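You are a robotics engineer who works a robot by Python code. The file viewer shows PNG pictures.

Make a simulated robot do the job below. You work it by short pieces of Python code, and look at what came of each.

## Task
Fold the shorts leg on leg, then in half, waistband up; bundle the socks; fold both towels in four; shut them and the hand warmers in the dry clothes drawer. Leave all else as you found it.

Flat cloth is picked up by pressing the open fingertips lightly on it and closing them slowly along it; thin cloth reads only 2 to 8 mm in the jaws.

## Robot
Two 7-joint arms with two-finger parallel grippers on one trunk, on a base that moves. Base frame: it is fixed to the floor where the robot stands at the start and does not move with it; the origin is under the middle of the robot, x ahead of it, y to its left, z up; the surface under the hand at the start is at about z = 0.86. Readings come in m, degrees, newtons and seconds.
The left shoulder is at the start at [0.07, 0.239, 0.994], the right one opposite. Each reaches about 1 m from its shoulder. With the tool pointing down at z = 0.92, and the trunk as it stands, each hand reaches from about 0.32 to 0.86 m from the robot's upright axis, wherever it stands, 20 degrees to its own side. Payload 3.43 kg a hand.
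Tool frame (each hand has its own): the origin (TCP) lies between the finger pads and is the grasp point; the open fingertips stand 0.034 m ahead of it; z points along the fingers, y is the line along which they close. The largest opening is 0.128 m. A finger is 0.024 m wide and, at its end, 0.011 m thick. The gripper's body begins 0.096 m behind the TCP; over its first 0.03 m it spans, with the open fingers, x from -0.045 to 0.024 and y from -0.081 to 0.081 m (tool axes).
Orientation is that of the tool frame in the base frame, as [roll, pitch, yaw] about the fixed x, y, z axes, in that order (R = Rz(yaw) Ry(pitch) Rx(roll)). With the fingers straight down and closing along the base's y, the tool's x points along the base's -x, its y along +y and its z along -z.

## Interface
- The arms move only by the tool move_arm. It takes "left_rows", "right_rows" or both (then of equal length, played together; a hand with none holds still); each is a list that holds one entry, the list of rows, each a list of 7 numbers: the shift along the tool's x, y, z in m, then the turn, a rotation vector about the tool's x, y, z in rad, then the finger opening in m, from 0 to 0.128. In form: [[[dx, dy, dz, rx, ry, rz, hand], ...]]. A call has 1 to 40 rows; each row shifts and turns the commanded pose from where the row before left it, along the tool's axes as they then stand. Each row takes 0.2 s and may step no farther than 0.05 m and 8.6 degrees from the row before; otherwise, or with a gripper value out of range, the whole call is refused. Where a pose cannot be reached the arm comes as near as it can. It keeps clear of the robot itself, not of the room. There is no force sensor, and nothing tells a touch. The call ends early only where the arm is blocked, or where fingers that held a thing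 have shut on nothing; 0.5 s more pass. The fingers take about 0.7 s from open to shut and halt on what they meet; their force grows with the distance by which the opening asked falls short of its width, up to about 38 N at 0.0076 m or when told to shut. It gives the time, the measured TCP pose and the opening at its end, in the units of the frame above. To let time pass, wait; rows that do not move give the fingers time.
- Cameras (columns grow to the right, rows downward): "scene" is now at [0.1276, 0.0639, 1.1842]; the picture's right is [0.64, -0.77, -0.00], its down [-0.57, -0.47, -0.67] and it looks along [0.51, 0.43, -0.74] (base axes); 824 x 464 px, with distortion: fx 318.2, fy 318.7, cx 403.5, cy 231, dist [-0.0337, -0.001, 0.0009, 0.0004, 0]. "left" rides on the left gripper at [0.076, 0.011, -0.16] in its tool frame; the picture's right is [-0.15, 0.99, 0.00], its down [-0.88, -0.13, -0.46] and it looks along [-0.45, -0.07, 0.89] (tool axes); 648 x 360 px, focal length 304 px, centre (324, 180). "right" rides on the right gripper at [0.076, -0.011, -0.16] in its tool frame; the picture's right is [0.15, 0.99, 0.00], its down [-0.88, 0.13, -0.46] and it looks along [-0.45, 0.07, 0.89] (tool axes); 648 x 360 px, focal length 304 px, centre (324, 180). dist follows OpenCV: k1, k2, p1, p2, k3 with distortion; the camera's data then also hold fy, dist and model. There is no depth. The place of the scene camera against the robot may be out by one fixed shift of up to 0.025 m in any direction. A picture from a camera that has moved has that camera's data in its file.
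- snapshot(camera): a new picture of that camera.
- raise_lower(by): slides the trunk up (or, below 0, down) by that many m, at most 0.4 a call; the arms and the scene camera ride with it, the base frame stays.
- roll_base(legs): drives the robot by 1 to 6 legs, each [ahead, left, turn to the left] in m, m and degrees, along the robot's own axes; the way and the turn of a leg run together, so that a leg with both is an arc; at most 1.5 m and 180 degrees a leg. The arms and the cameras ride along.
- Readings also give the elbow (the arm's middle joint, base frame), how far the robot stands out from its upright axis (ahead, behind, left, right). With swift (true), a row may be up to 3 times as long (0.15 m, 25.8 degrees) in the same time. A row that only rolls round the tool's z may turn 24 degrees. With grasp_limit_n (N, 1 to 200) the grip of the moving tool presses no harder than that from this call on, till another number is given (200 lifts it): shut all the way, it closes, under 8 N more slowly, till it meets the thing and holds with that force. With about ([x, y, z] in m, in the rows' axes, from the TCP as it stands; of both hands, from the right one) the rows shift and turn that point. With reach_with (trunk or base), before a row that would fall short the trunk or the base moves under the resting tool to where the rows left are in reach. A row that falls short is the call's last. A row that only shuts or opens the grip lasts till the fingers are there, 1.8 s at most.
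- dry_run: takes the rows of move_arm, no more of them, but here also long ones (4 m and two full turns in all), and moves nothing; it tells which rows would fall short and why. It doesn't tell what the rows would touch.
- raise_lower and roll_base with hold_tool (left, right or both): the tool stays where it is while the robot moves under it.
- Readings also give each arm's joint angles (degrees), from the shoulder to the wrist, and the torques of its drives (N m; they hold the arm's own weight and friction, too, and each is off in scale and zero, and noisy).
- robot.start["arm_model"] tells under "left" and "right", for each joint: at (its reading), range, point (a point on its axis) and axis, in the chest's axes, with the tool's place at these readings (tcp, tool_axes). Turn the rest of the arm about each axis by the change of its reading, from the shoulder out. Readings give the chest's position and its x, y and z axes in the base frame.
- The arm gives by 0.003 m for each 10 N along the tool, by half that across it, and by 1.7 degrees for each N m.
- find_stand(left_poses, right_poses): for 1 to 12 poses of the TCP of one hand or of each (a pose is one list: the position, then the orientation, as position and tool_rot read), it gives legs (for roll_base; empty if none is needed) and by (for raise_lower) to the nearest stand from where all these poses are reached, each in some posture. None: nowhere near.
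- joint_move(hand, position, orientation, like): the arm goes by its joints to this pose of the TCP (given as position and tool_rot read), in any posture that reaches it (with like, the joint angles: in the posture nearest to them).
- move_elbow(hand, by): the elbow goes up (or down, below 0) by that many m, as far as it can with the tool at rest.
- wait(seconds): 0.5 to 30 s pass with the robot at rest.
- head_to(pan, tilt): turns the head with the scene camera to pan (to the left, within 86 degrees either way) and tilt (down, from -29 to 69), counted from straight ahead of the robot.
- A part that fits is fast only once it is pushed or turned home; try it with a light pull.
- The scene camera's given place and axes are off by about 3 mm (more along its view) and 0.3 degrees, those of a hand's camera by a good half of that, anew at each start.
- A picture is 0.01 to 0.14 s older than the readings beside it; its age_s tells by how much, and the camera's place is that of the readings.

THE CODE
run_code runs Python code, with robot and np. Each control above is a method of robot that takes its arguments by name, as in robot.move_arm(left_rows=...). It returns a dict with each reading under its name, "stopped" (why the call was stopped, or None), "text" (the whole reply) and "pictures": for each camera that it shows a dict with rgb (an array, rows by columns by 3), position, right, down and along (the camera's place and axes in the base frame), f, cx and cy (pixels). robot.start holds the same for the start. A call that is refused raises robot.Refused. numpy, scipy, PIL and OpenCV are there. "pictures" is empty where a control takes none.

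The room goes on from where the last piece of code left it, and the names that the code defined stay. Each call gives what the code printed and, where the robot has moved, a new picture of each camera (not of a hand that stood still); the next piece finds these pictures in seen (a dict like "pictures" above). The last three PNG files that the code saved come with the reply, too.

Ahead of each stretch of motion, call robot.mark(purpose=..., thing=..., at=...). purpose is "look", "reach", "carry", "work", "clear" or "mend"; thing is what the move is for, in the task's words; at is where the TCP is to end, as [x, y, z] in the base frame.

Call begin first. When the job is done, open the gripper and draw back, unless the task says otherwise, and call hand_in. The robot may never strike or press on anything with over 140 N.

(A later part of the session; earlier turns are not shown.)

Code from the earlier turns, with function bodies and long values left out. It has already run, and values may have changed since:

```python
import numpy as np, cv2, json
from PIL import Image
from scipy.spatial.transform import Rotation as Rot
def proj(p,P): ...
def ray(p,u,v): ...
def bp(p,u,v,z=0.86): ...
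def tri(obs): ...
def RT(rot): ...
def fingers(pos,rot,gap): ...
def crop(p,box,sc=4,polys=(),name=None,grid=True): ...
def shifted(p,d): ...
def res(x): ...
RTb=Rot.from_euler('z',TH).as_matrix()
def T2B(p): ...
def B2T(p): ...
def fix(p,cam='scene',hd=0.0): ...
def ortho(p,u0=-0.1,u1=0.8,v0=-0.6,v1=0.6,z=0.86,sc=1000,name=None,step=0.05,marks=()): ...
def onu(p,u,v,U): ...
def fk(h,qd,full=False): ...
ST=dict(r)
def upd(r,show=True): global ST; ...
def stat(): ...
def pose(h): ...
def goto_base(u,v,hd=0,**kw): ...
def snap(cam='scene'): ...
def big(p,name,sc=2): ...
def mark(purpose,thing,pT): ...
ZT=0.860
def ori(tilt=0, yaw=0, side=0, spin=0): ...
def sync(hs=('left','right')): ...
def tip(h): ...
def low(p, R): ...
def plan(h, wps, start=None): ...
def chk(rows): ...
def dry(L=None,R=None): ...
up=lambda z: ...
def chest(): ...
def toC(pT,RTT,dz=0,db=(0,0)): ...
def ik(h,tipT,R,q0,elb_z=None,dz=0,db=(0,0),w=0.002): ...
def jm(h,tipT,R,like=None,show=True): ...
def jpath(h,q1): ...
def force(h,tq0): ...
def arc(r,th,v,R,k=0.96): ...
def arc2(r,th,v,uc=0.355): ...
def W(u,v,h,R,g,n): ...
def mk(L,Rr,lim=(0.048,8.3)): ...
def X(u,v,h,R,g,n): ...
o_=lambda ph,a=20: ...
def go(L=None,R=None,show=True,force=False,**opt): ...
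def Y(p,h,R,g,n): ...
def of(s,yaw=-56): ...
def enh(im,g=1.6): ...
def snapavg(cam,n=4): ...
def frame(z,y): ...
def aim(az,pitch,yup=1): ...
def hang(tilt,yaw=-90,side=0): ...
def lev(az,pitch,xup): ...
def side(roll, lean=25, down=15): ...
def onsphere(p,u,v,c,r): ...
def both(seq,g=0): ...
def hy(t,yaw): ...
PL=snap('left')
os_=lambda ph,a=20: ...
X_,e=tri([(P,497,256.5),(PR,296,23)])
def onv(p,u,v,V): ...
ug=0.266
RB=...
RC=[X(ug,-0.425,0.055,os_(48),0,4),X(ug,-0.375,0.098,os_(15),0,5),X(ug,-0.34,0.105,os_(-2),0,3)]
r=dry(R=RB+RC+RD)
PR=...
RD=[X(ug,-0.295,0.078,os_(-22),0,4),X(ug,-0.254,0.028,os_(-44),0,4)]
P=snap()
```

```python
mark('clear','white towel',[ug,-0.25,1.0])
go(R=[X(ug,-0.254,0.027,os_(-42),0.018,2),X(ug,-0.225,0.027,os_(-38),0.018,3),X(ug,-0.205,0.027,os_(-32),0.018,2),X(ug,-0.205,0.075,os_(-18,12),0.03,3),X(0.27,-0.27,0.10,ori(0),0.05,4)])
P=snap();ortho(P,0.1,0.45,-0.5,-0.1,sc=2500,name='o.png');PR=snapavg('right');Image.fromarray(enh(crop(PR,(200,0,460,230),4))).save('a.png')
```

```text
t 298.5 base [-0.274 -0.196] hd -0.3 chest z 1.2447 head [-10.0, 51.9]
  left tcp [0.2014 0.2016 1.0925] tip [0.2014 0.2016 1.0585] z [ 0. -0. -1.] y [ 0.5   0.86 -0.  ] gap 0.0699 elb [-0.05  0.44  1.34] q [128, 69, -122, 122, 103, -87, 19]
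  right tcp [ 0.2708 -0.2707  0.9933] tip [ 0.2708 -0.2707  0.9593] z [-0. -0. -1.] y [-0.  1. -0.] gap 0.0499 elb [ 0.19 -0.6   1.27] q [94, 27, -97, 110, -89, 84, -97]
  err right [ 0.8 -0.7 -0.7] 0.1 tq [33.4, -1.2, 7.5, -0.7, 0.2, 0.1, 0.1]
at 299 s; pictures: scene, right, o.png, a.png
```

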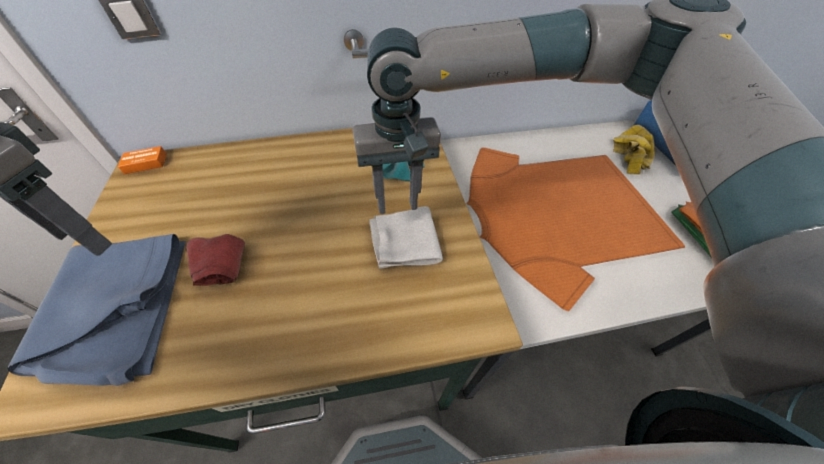

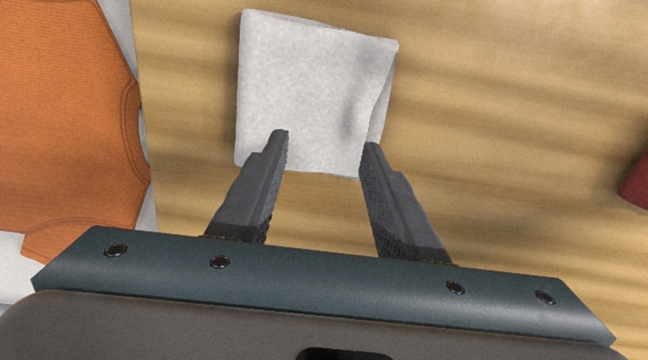

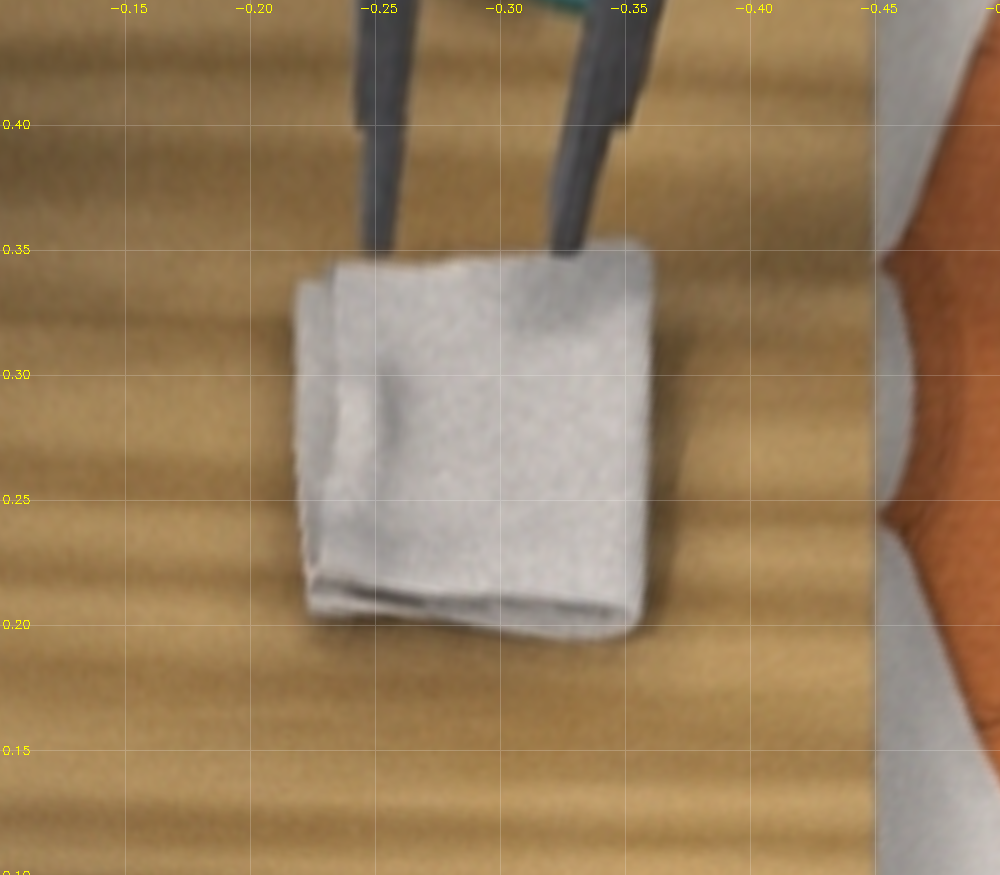

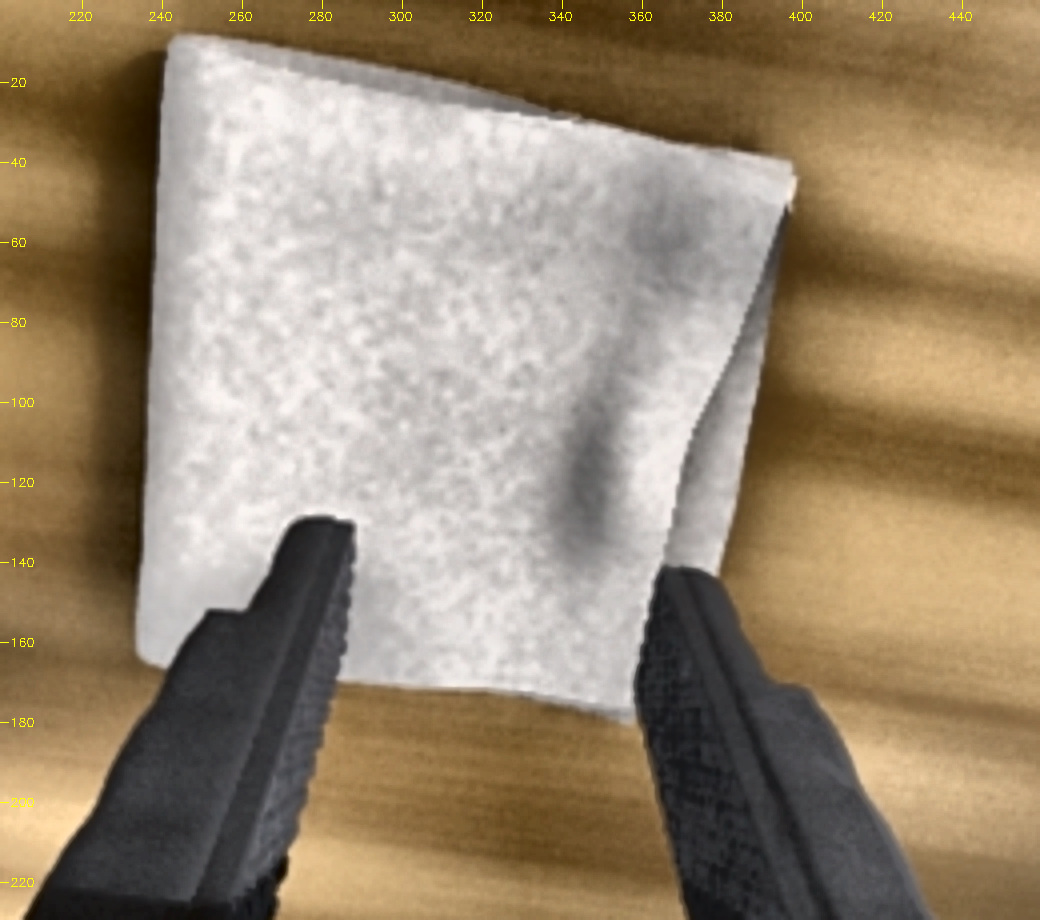

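```python
R_=ori(0)
mark('carry','white towel',[0.10,0.07,0.905])
go(R=[X(0.262,-0.285,0.04,R_,0.07,3),X(0.26,-0.285,0.009,R_,0.07,3)],L=[X(0.1,0.38,0.2,ori(0,-30),0.05,6)])
go(R=[X(0.165,-0.13,0.009,R_,0.07,8),X(0.095,0.07,0.009,R_,0.07,9),X(0.095,0.07,0.07,R_,0.07,3)])
mark('reach','teal towel',[0.44,-0.33,0.98])
Rt=ori(0,-50)
go(R=[X(0.25,-0.15,0.11,ori(0,-25),0.04,8),X(0.435,-0.335,0.085,Rt,0.04,8)],L=[X(0.1,0.38,0.2,ori(0,-30),0.05,6),X(0.2,0.12,0.2,ori(10,-10),0.05,10)])
P=snap();PR=snapavg('right');ortho(PR,0.38,0.62,-0.45,-0.22,sc=4000,name='o.png',step=0.025);
```

```text
t 300.4 base [-0.274 -0.196] hd -0.3 chest z 1.2467 head [-10.0, 51.9]
  left tcp [0.1008 0.381  1.0921] tip [0.1008 0.3808 1.0581] z [-0.   -0.01 -1.  ] y [ 0.5   0.86 -0.01] gap 0.0499 elb [-0.21  0.48  1.21] q [140, 98, -120, 118, 94, -110, -7]
  right tcp [ 0.2612 -0.2853  0.9062] tip [ 0.2612 -0.2854  0.8722] z [-0. -0. -1.] y [-0.  1. -0.] gap 0.0697 elb [ 0.19 -0.61  1.22] q [87, 28, -102, 110, -98, 78, -97]
  err left [ 0.8  1.  -1.9] 0.4 tq [9.7, -13.9, 6.1, 0.1, 0.0, -0.1, -0.0]
  err right [ 1.2 -0.3  3.2] 0.1 tq [25.4, -1.2, 5.2, -0.2, 0.1, -0.3, 0.1]
t 305.2 base [-0.274 -0.196] hd -0.3 chest z 1.2465 head [-10.0, 51.9]
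  left tcp [0.1012 0.3813 1.0923] tip [0.1012 0.3812 1.0583] z [-0. -0. -1.] y [ 0.5   0.86 -0.  ] gap 0.0499 elb [-0.2   0.47  1.22] q [140, 98, -120, 118, 94, -110, -6]
  right tcp [0.0949 0.0695 0.9635] tip [0.0948 0.0695 0.9295] z [-0. -0. -1.] y [-0.  1. -0.] gap 0.0699 elb [ 0.19 -0.26  1.22] q [86, -20, -94, 92, -94, 88, -68]
  err right [-0.1 -0.5 -0.5] 0.1 tq [27.7, -1.5, 8.3, 0.2, 0.2, -0.0, 0.1]
t 309.9 base [-0.274 -0.196] hd -0.3 chest z 1.2439 head [-10.0, 51.9]
  left tcp [0.1953 0.1216 1.0926] tip [0.2011 0.1204 1.0591] z [ 0.17 -0.04 -0.98] y [ 0.17  0.98 -0.01] gap 0.0499 elb [-0.02  0.42  1.36] q [128, 64, -121, 134, 96, -76, 56]
  right tcp [ 0.4353 -0.335   0.9792] tip [ 0.4353 -0.335   0.9452] z [ 0.  0. -1.] y [0.76 0.65 0.  ] gap 0.0398 elb [ 0.2  -0.58  1.23] q [88, 24, -90, 77, -92, 88, -78]
  err left [ 1.1  0.5 -0.9] 0.3 tq [21.3, -7.7, 5.8, -1.5, 0.0, 0.0, -0.1]
  err right [ 0.3 -0.   0.2] 0.2 tq [39.0, 0.9, 6.6, -1.1, 0.3, -0.1, 0.2]
at 310 s; pictures: scene, right, left, o.png
```

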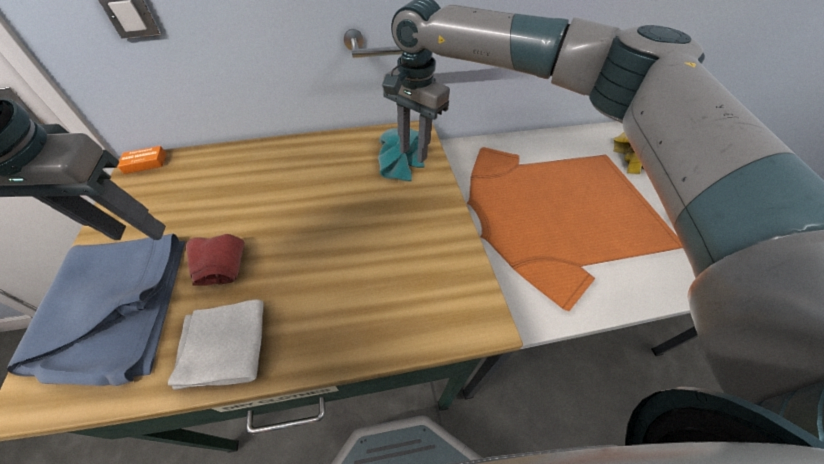

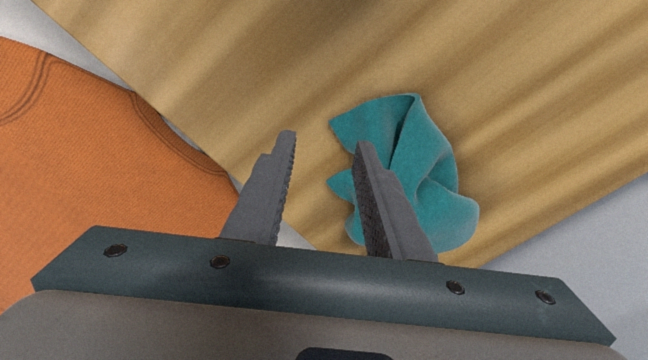

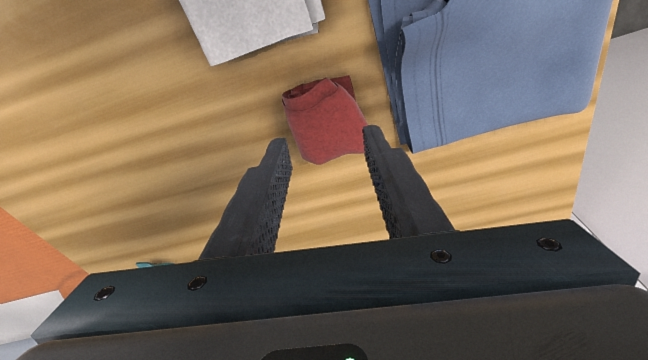

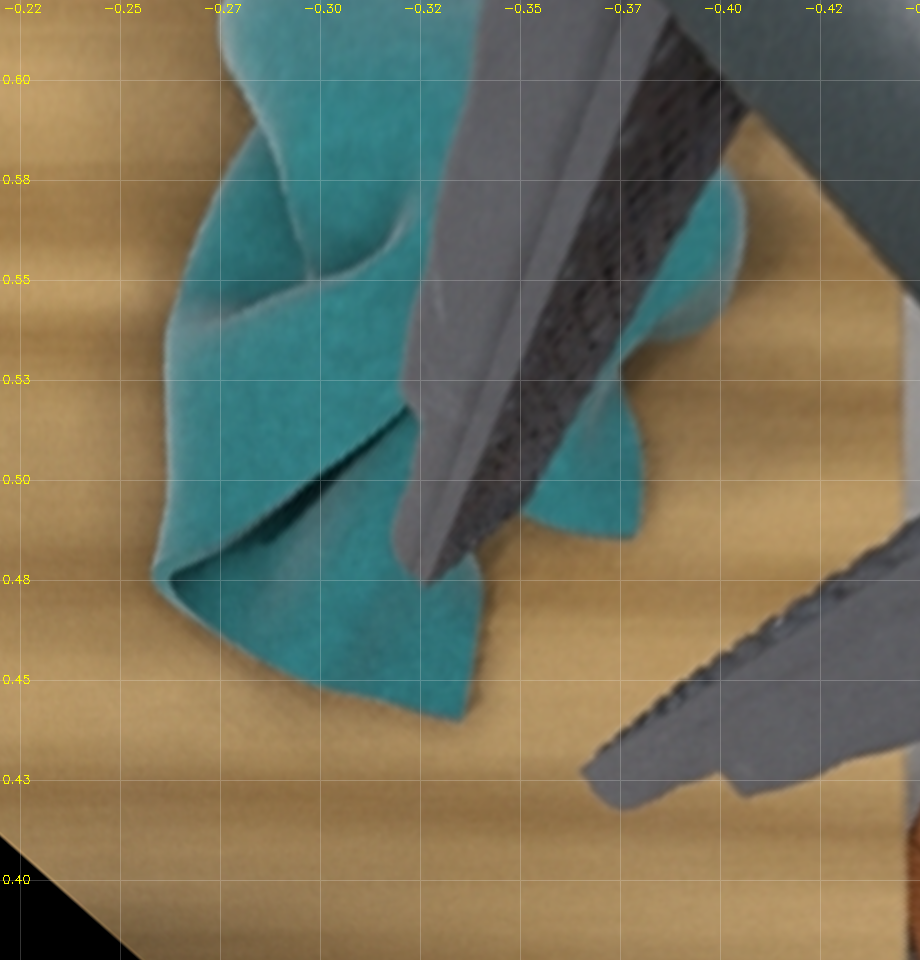

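```python
bd=np.array([0.8,0.6]);C1=np.array([0.44,-0.335]);Rt=of(-4,-53)
g0=C1+0.015*bd;g1=C1+0.024*bd
mark('reach','teal towel',[*g0,0.894])
go(R=[Y(g0,0.025,Rt,0.038,4),Y(g0,-0.0005,Rt,0.038,3),Y(g1,-0.001,Rt,0.014,5),Y(g1,-0.001,Rt,0,1)])
PR=snapavg('right');Image.fromarray(enh(crop(PR,(250,40,450,220),5))).save('a.png')
```

```text
t 318.6 base [-0.274 -0.196] hd -0.3 chest z 1.2439 head [-10.0, 51.9]
  left tcp [0.1949 0.1213 1.0933] tip [0.2007 0.1202 1.0598] z [ 0.17 -0.03 -0.98] y [ 0.17  0.98 -0.  ] gap 0.0499 elb [-0.02  0.42  1.36] q [128, 64, -120, 134, 96, -77, 56]
  right tcp [ 0.4574 -0.3219  0.8963] tip [ 0.4594 -0.3206  0.8624] z [ 0.06  0.04 -1.  ] y [0.8  0.6  0.07] gap 0.0067 elb [ 0.2  -0.57  1.18] q [81, 22, -91, 72, -98, 79, -77]
  err right [0.1 0.2 3.4] 0.3 tq [34.4, -0.2, 5.8, 0.2, 0.2, -0.5, 0.2]
at 319 s; pictures: scene, right, a.png
```

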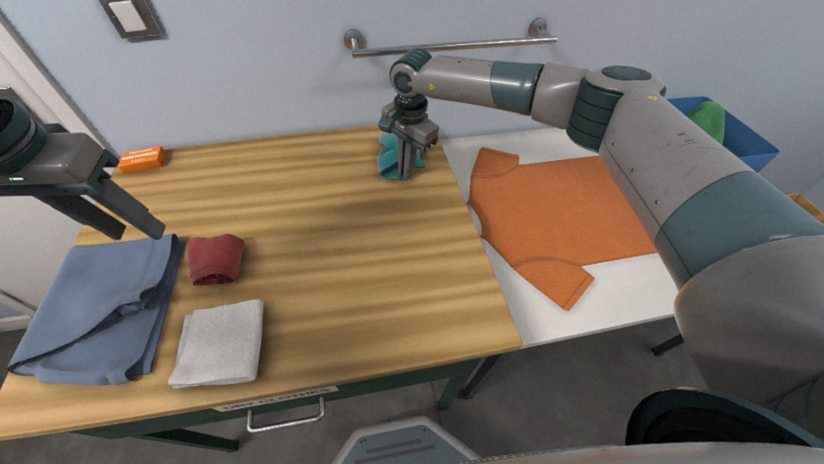

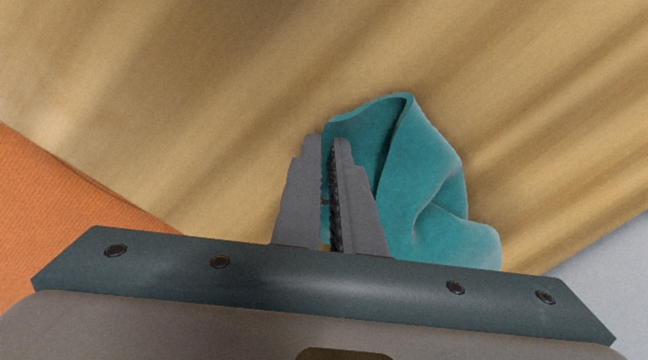

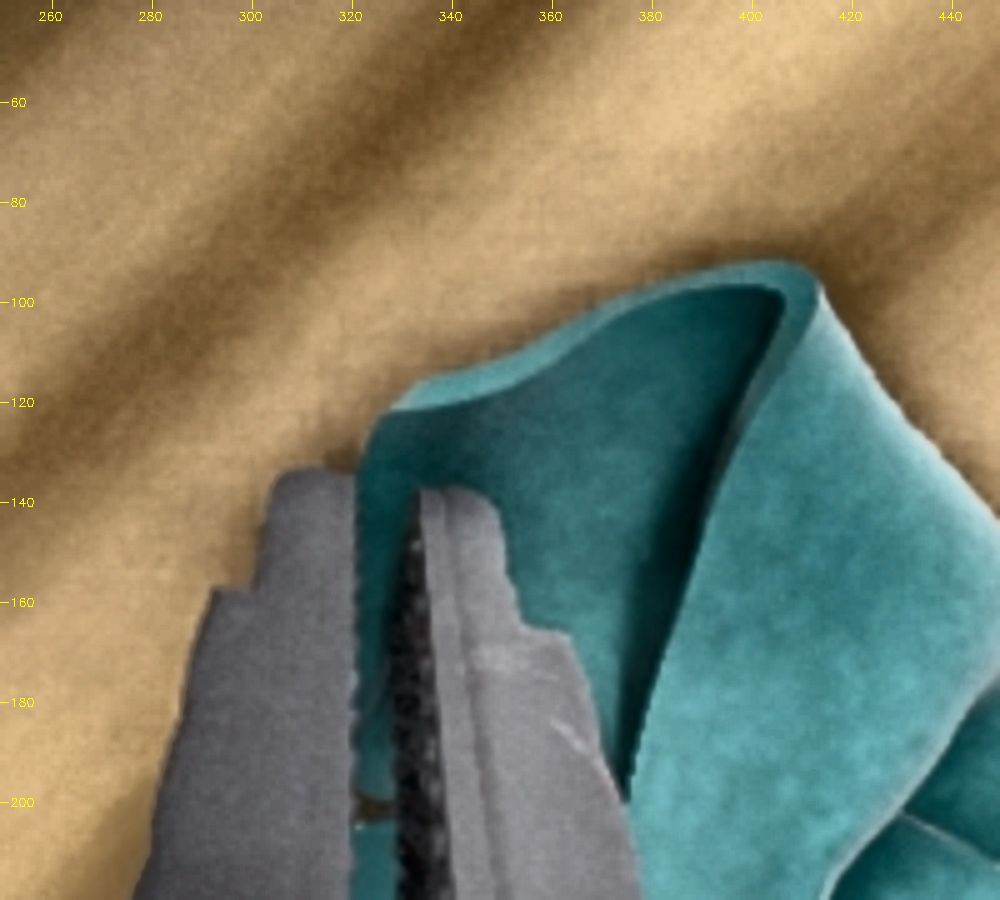

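```python
mark('work','teal towel',[0.40,-0.24,1.29])
go(R=[X(0.45,-0.31,0.1,hang(5,-60,3),0,4),X(0.42,-0.27,0.26,hang(12,-75,8),0,5),X(0.40,-0.24,0.40,hang(15,-90,12),0,6)])
upd(robot.head_to(pan=0,tilt=38),False)
P=snap();PR=snap('right');crop(P,(340,120,520,330),5,name='a.png');crop(PR,(180,0,480,200),4,name='b.png');
```

```text
t 322.7 base [-0.274 -0.196] hd -0.3 chest z 1.244 head [-10.0, 51.9]
  left tcp [0.1952 0.1215 1.0931] tip [0.201  0.1204 1.0596] z [ 0.17 -0.03 -0.98] y [ 0.17  0.98 -0.  ] gap 0.0499 elb [-0.02  0.42  1.36] q [128, 64, -120, 134, 96, -77, 56]
  right tcp [ 0.391  -0.2462  1.292 ] tip [ 0.3998 -0.2395  1.2598] z [ 0.26  0.2  -0.95] y [ 0.97 -0.05  0.25] gap 0.0041 elb [ 0.18 -0.57  1.39] q [110, 23, -77, 85, -82, 94, -23]
  err right [-0.2  0.6 -0.1] 0.3 tq [34.3, 0.1, 6.8, -1.2, -0.0, -0.4, 0.2]
at 324 s; pictures: scene, right, a.png, b.png
```

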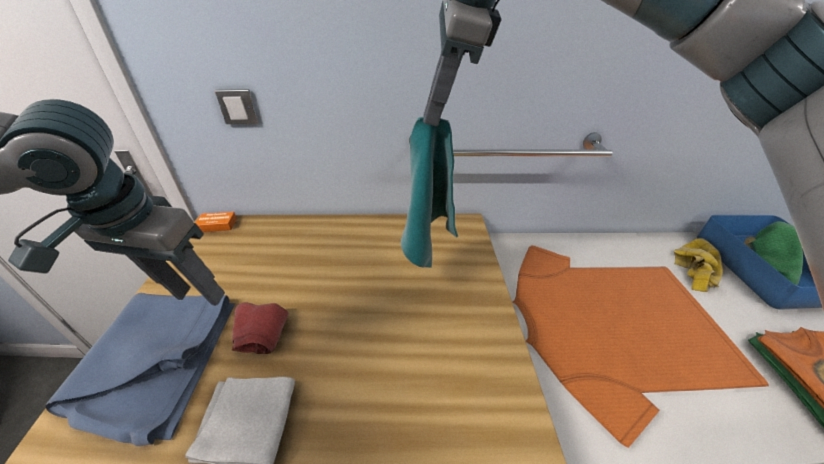

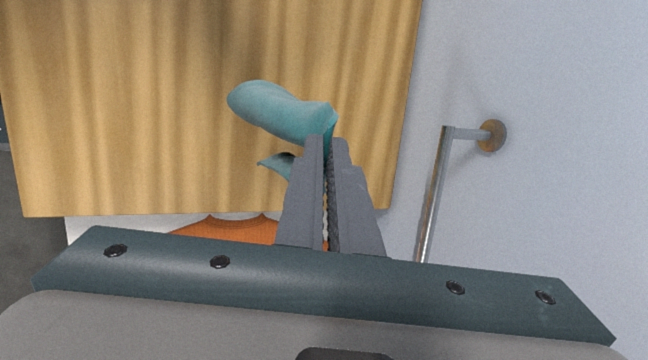

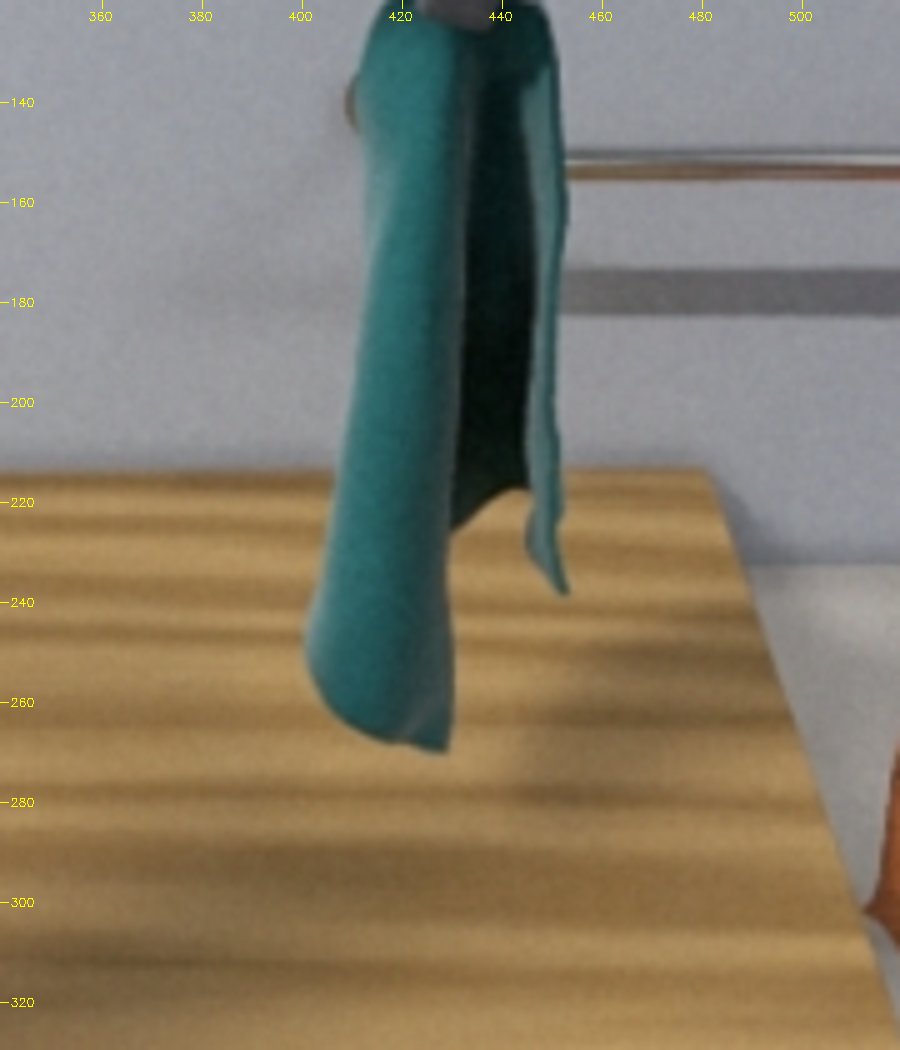

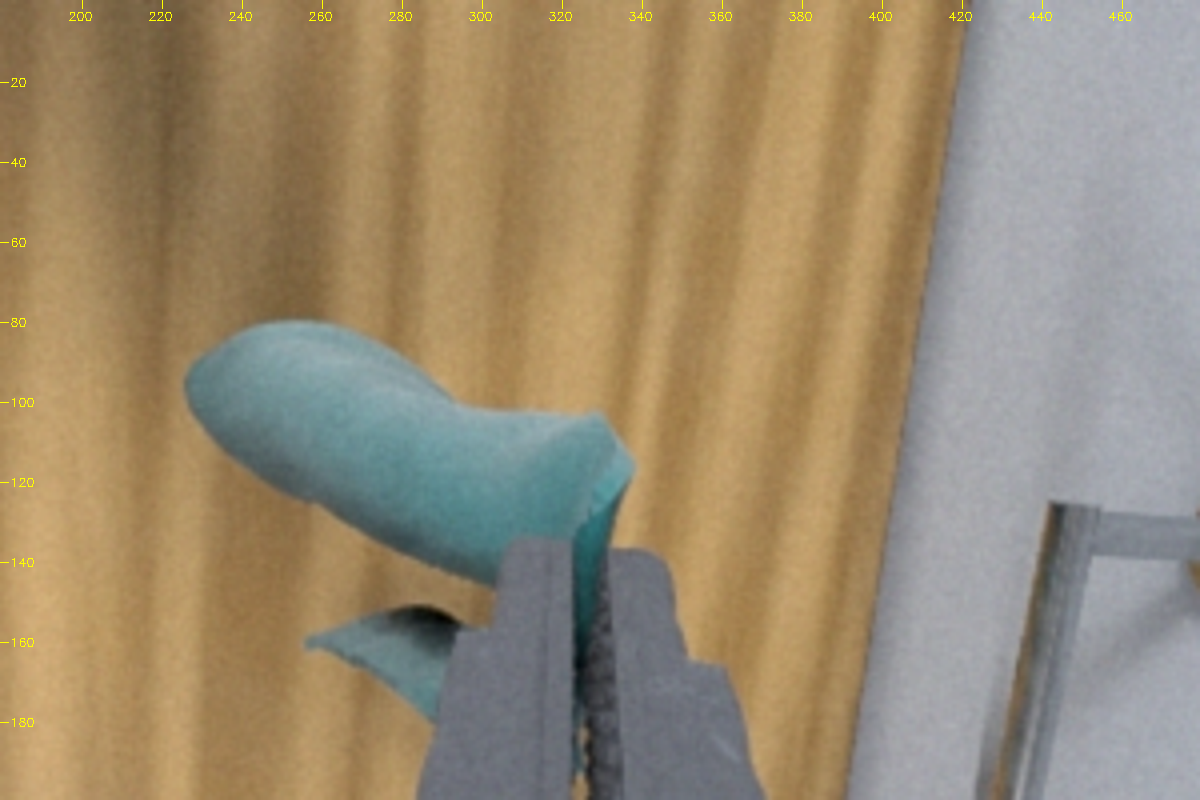

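```python
X_,e=tri([(P,453.5,239),(PR,256,160)]);cB=B2T(X_);off=cB-tip('right');print(cB,e,off,np.linalg.norm(off))
rot=-45;tR=np.array([0.42,-0.25,ZT+0.40])
cP=tR+Rot.from_euler('z',rot,degrees=True).as_matrix()@off;print(cP)
RLg=lev(-40,0,-1);pre=cP-0.09*RLg[:,2]+up(0.011)
print(ik('left',pre,RLg,ST['left_joint angles'],-0.1))
mark('reach','teal towel',pre-0.034*RLg[:,2])
go(L=[X(0.27,0.0,0.19,ori(45,-25,0),0.035,8),(pre,RLg,0.03,9)],R=[(tR+[-0.01,0.005,0],hang(15,-112,12),0,8),(tR,hang(15,-90+rot,12),0,9)])
upd(robot.wait(seconds=2),False)
P=snap();PR=snap('right');PL=snap('left')
crop(P,(340,120,520,300),5,name='a.png');crop(PR,(200,30,450,220),4,name='b.png');crop(PL,(200,0,450,260),4,name='c.png');
```

```text
[ 0.37273755 -0.30134671  1.02865291] [array([-0.1,  0. ]), array([0. , 0.1])] [-0.02726245 -0.06134671 -0.23134709] 0.24089030234463907
[ 0.35734386 -0.27410121  1.02865291]
(array([  76.,   36., -116.,  136.,  -40.,  -68.,  106.]), np.float64(0.0), array([0.15, 0.27, 1.14]))
Traceback (most recent call last):
  File "code82", line 8, in <module>
    go(L=[X(0.27,0.0,0.19,ori(45,-25,0),0.035,8),(pre,RLg,0.03,9)],R=[(tR+[-0.01,0.005,0],hang(15,-112,12),0,8),(tR,hang(15,-90+rot,12),0,9)])
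    ~~^^^^^^^^^^^^^^^^^^^^^^^^^^^^^^^^^^^^^^^^^^^^^^^^^^^^^^^^^^^^^^^^^^^^^^^^^^^^^^^^^^^^^^^^^^^^^^^^^^^^^^^^^^^^^^^^^^^^^^^^^^^^^^^^^^^^^^^^
  File "code38", line 6, in go
    if 'short' in r['text']: raise RuntimeError(r['text'])
                             ^^^^^^^^^^^^^^^^^^^^^^^^^^^^^
RuntimeError: left hand would fall short: row 8, 9, 10, 11, 12, 13, 14, 15, 16, 17 (row 8: joint 4 at its end (1 is at the shoulder); short by 0.017 m and 5.0 degrees; another posture of the arm reaches the last pose; with reach_with the robot looks for a place from which the rows are in reach)
at 324 s; pictures: scene
```

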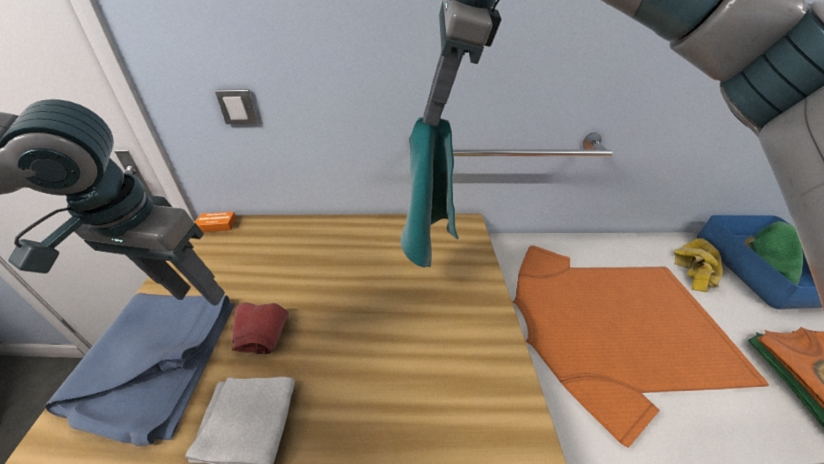

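```python
rot=-62;tR=np.array([0.43,-0.27,ZT+0.40])
cP=tR+Rot.from_euler('z',rot,degrees=True).as_matrix()@off;print(cP)
RLg=lev(-58,0,-1);pre=cP-0.09*RLg[:,2]+up(0.011)
mark('reach','teal towel',pre-0.034*RLg[:,2])
go(L=[X(0.31,-0.03,0.19,ori(42,-40,0),0.035,8),(pre,RLg,0.03,9)],R=[(tR+[-0.015,0.015,0],hang(15,-120,12),0,8),(tR,hang(15,-90+rot,12),0,9)])
upd(robot.wait(seconds=2),False)
P=snap();PR=snap('right');PL=snap('left')
crop(P,(340,120,520,300),5,name='a.png');crop(PR,(200,30,450,220),4,name='b.png');crop(PL,(200,0,450,260),4,name='c.png');
```

```text
[ 0.36303512 -0.27472922  1.02865291]
t 328.7 base [-0.274 -0.196] hd -0.3 chest z 1.2441 head [-0.1, 38.1]
  left tcp [ 0.2984 -0.1702  1.0407] tip [ 0.3164 -0.1991  1.0409] z [ 0.53 -0.85  0.01] y [ 0.85  0.53 -0.  ] gap 0.032 elb [0.04 0.34 1.04] q [47, 48, -72, 124, -20, -14, 78]
  right tcp [ 0.4213 -0.278   1.2916] tip [ 0.4302 -0.2712  1.2595] z [ 0.26  0.2  -0.94] y [ 0.46 -0.89 -0.06] gap 0.0039 elb [ 0.17 -0.58  1.39] q [110, 24, -80, 80, -82, 93, 32]
  err left [ 1.1 -0.6  1. ] 0.3 tq [23.8, 4.4, 6.3, 3.6, -0.2, 0.4, -0.1]
  err right [ 0.1 -1.2 -0.5] 0.2 tq [35.7, -1.4, 6.2, -1.2, -0.0, -0.5, 0.3]
at 331 s; pictures: scene, right, left, a.png, b.png, c.png
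```

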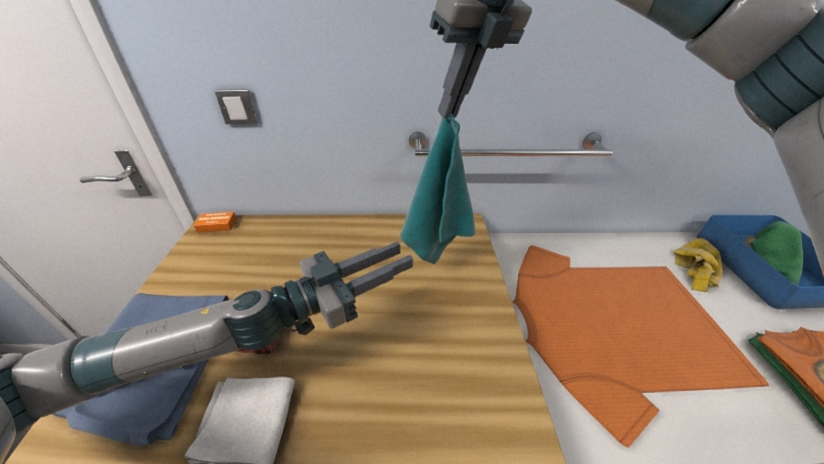

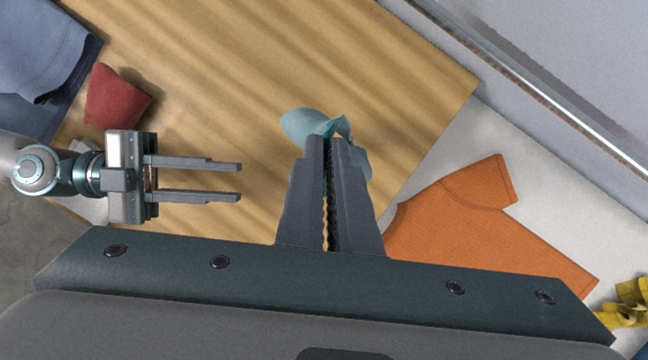

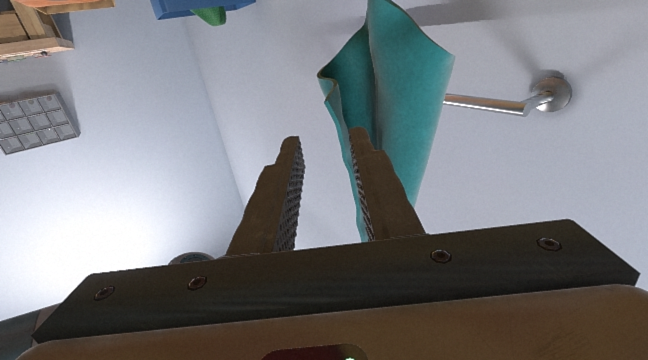

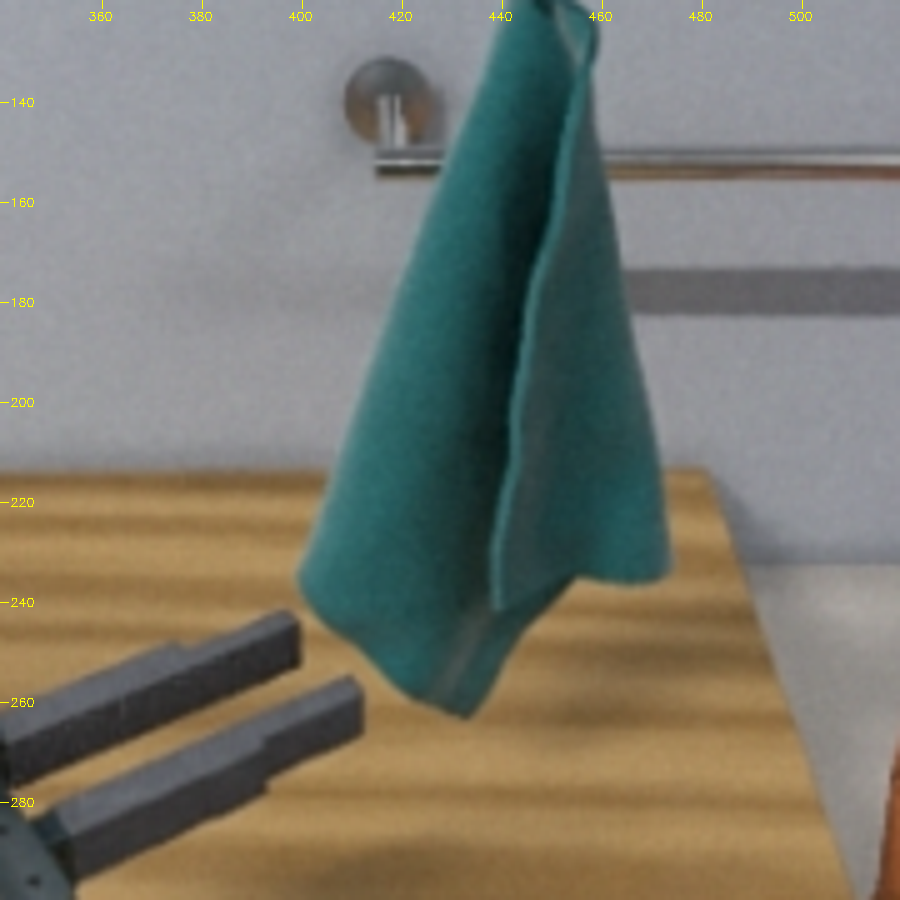

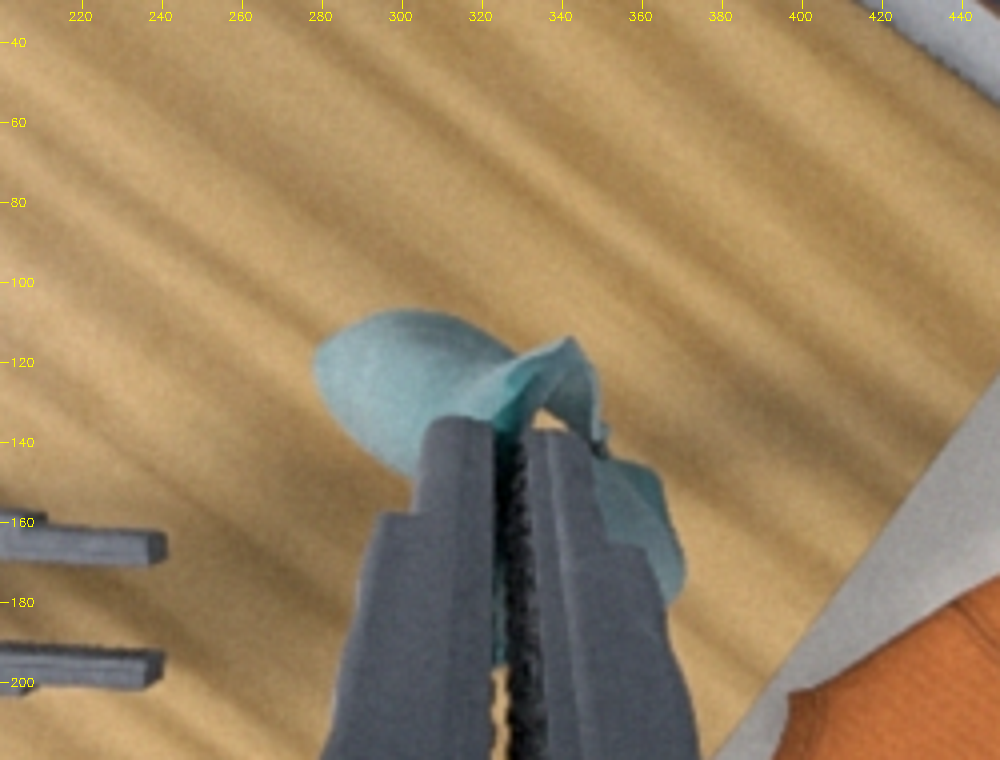

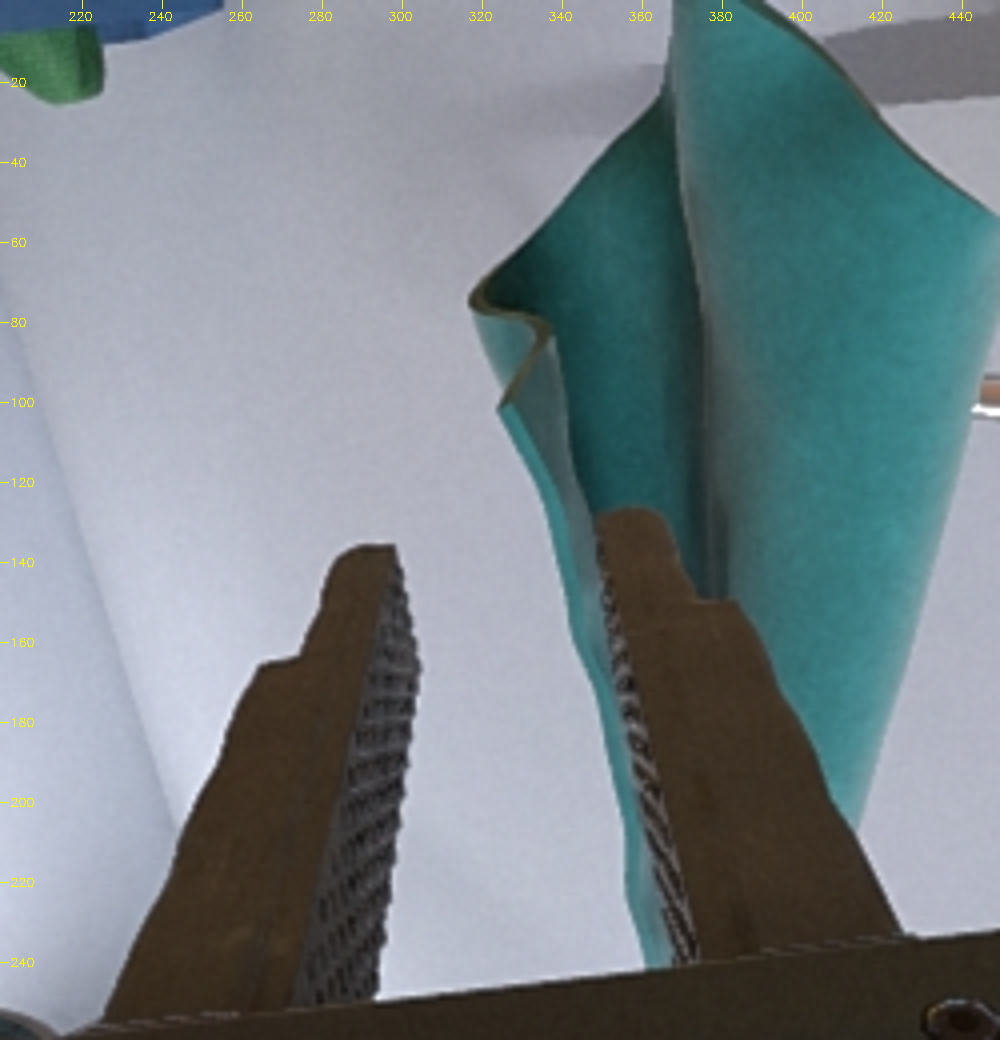

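```python
X_,e=tri([(P,438.7,241.5),(PL,326,101)]);cB=B2T(X_);print(cB,e,np.linalg.norm(cB-tip('right')))
X2,e=tri([(P,455,235),(PL,336,82)]);print(B2T(X2),e)
assert np.linalg.norm(cB-cP)<0.03
RLg=lev(-52,0,-1)
tg=cB+0.025*RLg[:,2]+0.004*RLg[:,1]+up(0.011)
mark('reach','teal towel',tg-0.034*RLg[:,2])
go(L=[(tg-0.045*RLg[:,2],RLg,0.032,4),(tg,RLg,0.03,4),(tg,RLg,0.014,1),(tg,RLg,0,1)])
PL=snap('left');crop(PL,(250,50,400,210),6,name='a.png')
```

```text
[ 0.36634314 -0.2716355   1.02765036] [array([0., 0.]), array([ 0., -0.])] 0.2409174716053965
[ 0.40077613 -0.30842105  1.01914779] [array([-0.7, -1.1]), array([-2.2, -1.3])]
t 334.2 base [-0.274 -0.196] hd -0.3 chest z 1.2436 head [-0.1, 38.1]
  left tcp [ 0.3647 -0.2635  1.0398] tip [ 0.3856 -0.2903  1.0399] z [ 0.61 -0.79  0.  ] y [ 0.79  0.61 -0.01] gap 0.003 elb [0.11 0.24 1.02] q [53, 32, -76, 114, -19, -25, 77]
  right tcp [ 0.4212 -0.2787  1.2916] tip [ 0.4301 -0.2718  1.2595] z [ 0.26  0.2  -0.94] y [ 0.46 -0.89 -0.06] gap 0.0039 elb [ 0.17 -0.58  1.39] q [110, 24, -80, 80, -82, 93, 32]
  err left [ 0.8 -1.4  1.1] 0.4 tq [30.3, 1.5, 6.4, 4.0, -0.2, 0.2, -0.1]
at 334 s; pictures: scene, left, a.png
```

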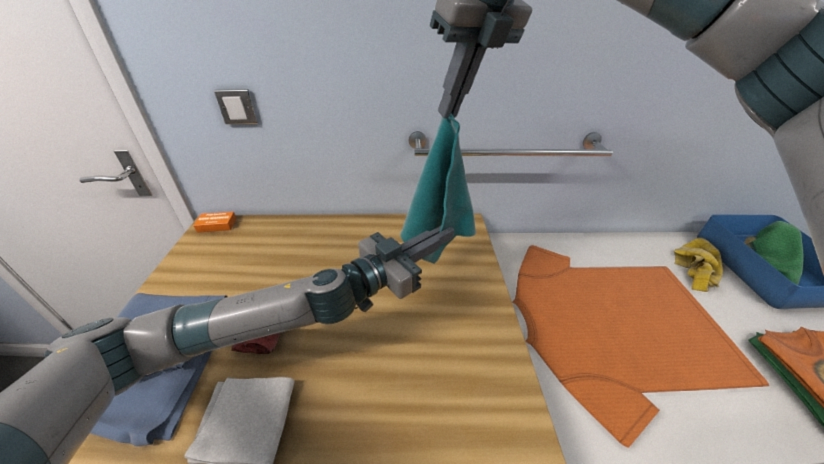

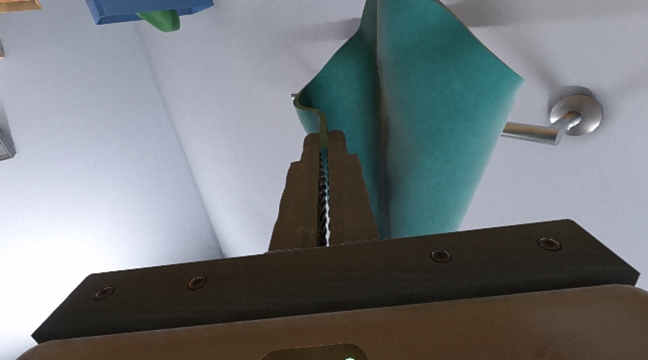

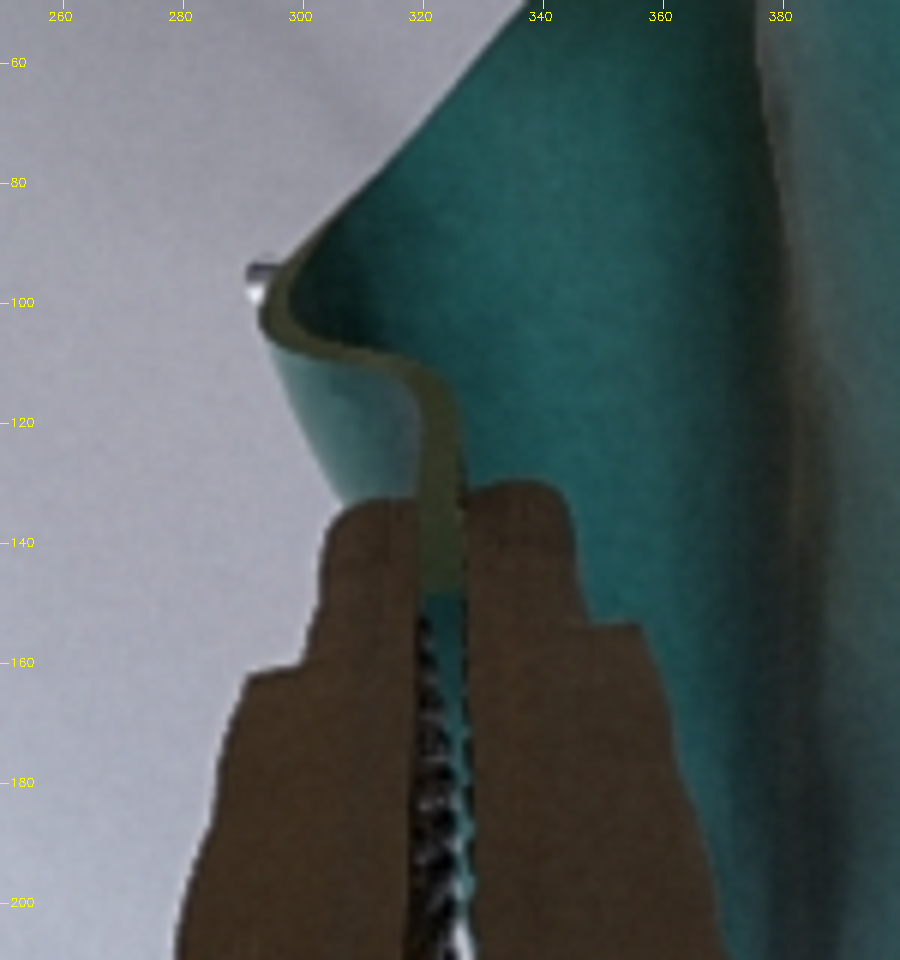

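```python
HL=hang(20,-90);HR=hang(15,-270,22)
mark('work','teal towel',[0.36,-0.23,1.2])
go(L=[X(0.375,-0.255,0.225,hang(25,-75,-45),0,8),X(0.37,-0.228,0.30,HL,0,9)],R=[X(0.40,-0.385,0.36,hang(15,-208,16),0,8),X(0.37,-0.452,0.30,HR,0,9)])
upd(robot.head_to(pan=-10,tilt=45),False)
P=snap();PL=snap('left');PR=snap('right');crop(P,(320,100,520,280),6,name='a.png')
```

```text
t 339.7 base [-0.274 -0.196] hd -0.3 chest z 1.2445 head [-0.1, 38.1]
  left tcp [ 0.3593 -0.228   1.1925] tip [ 0.371  -0.2282  1.1606] z [ 0.34 -0.01 -0.94] y [0.94 0.   0.34] gap 0.003 elb [0.12 0.05 1.54] q [135, 4, -125, 94, 116, -58, -15]
  right tcp [ 0.3625 -0.4646  1.19  ] tip [ 0.3712 -0.4522  1.1596] z [ 0.26  0.37 -0.9 ] y [-0.97  0.1  -0.24] gap 0.0039 elb [ 0.06 -0.77  1.31] q [103, 55, -84, 102, -76, 79, 141]
  err left [1.  0.  0.6] 0.4 tq [31.6, 2.9, 3.8, -4.8, -0.2, 0.0, -0.2]
  err right [ 1.3 -0.3 -0.5] 0.3 tq [28.8, -4.0, 7.6, -0.8, 0.2, -0.5, 0.4]
at 341 s; pictures: scene, right, left, a.png
```

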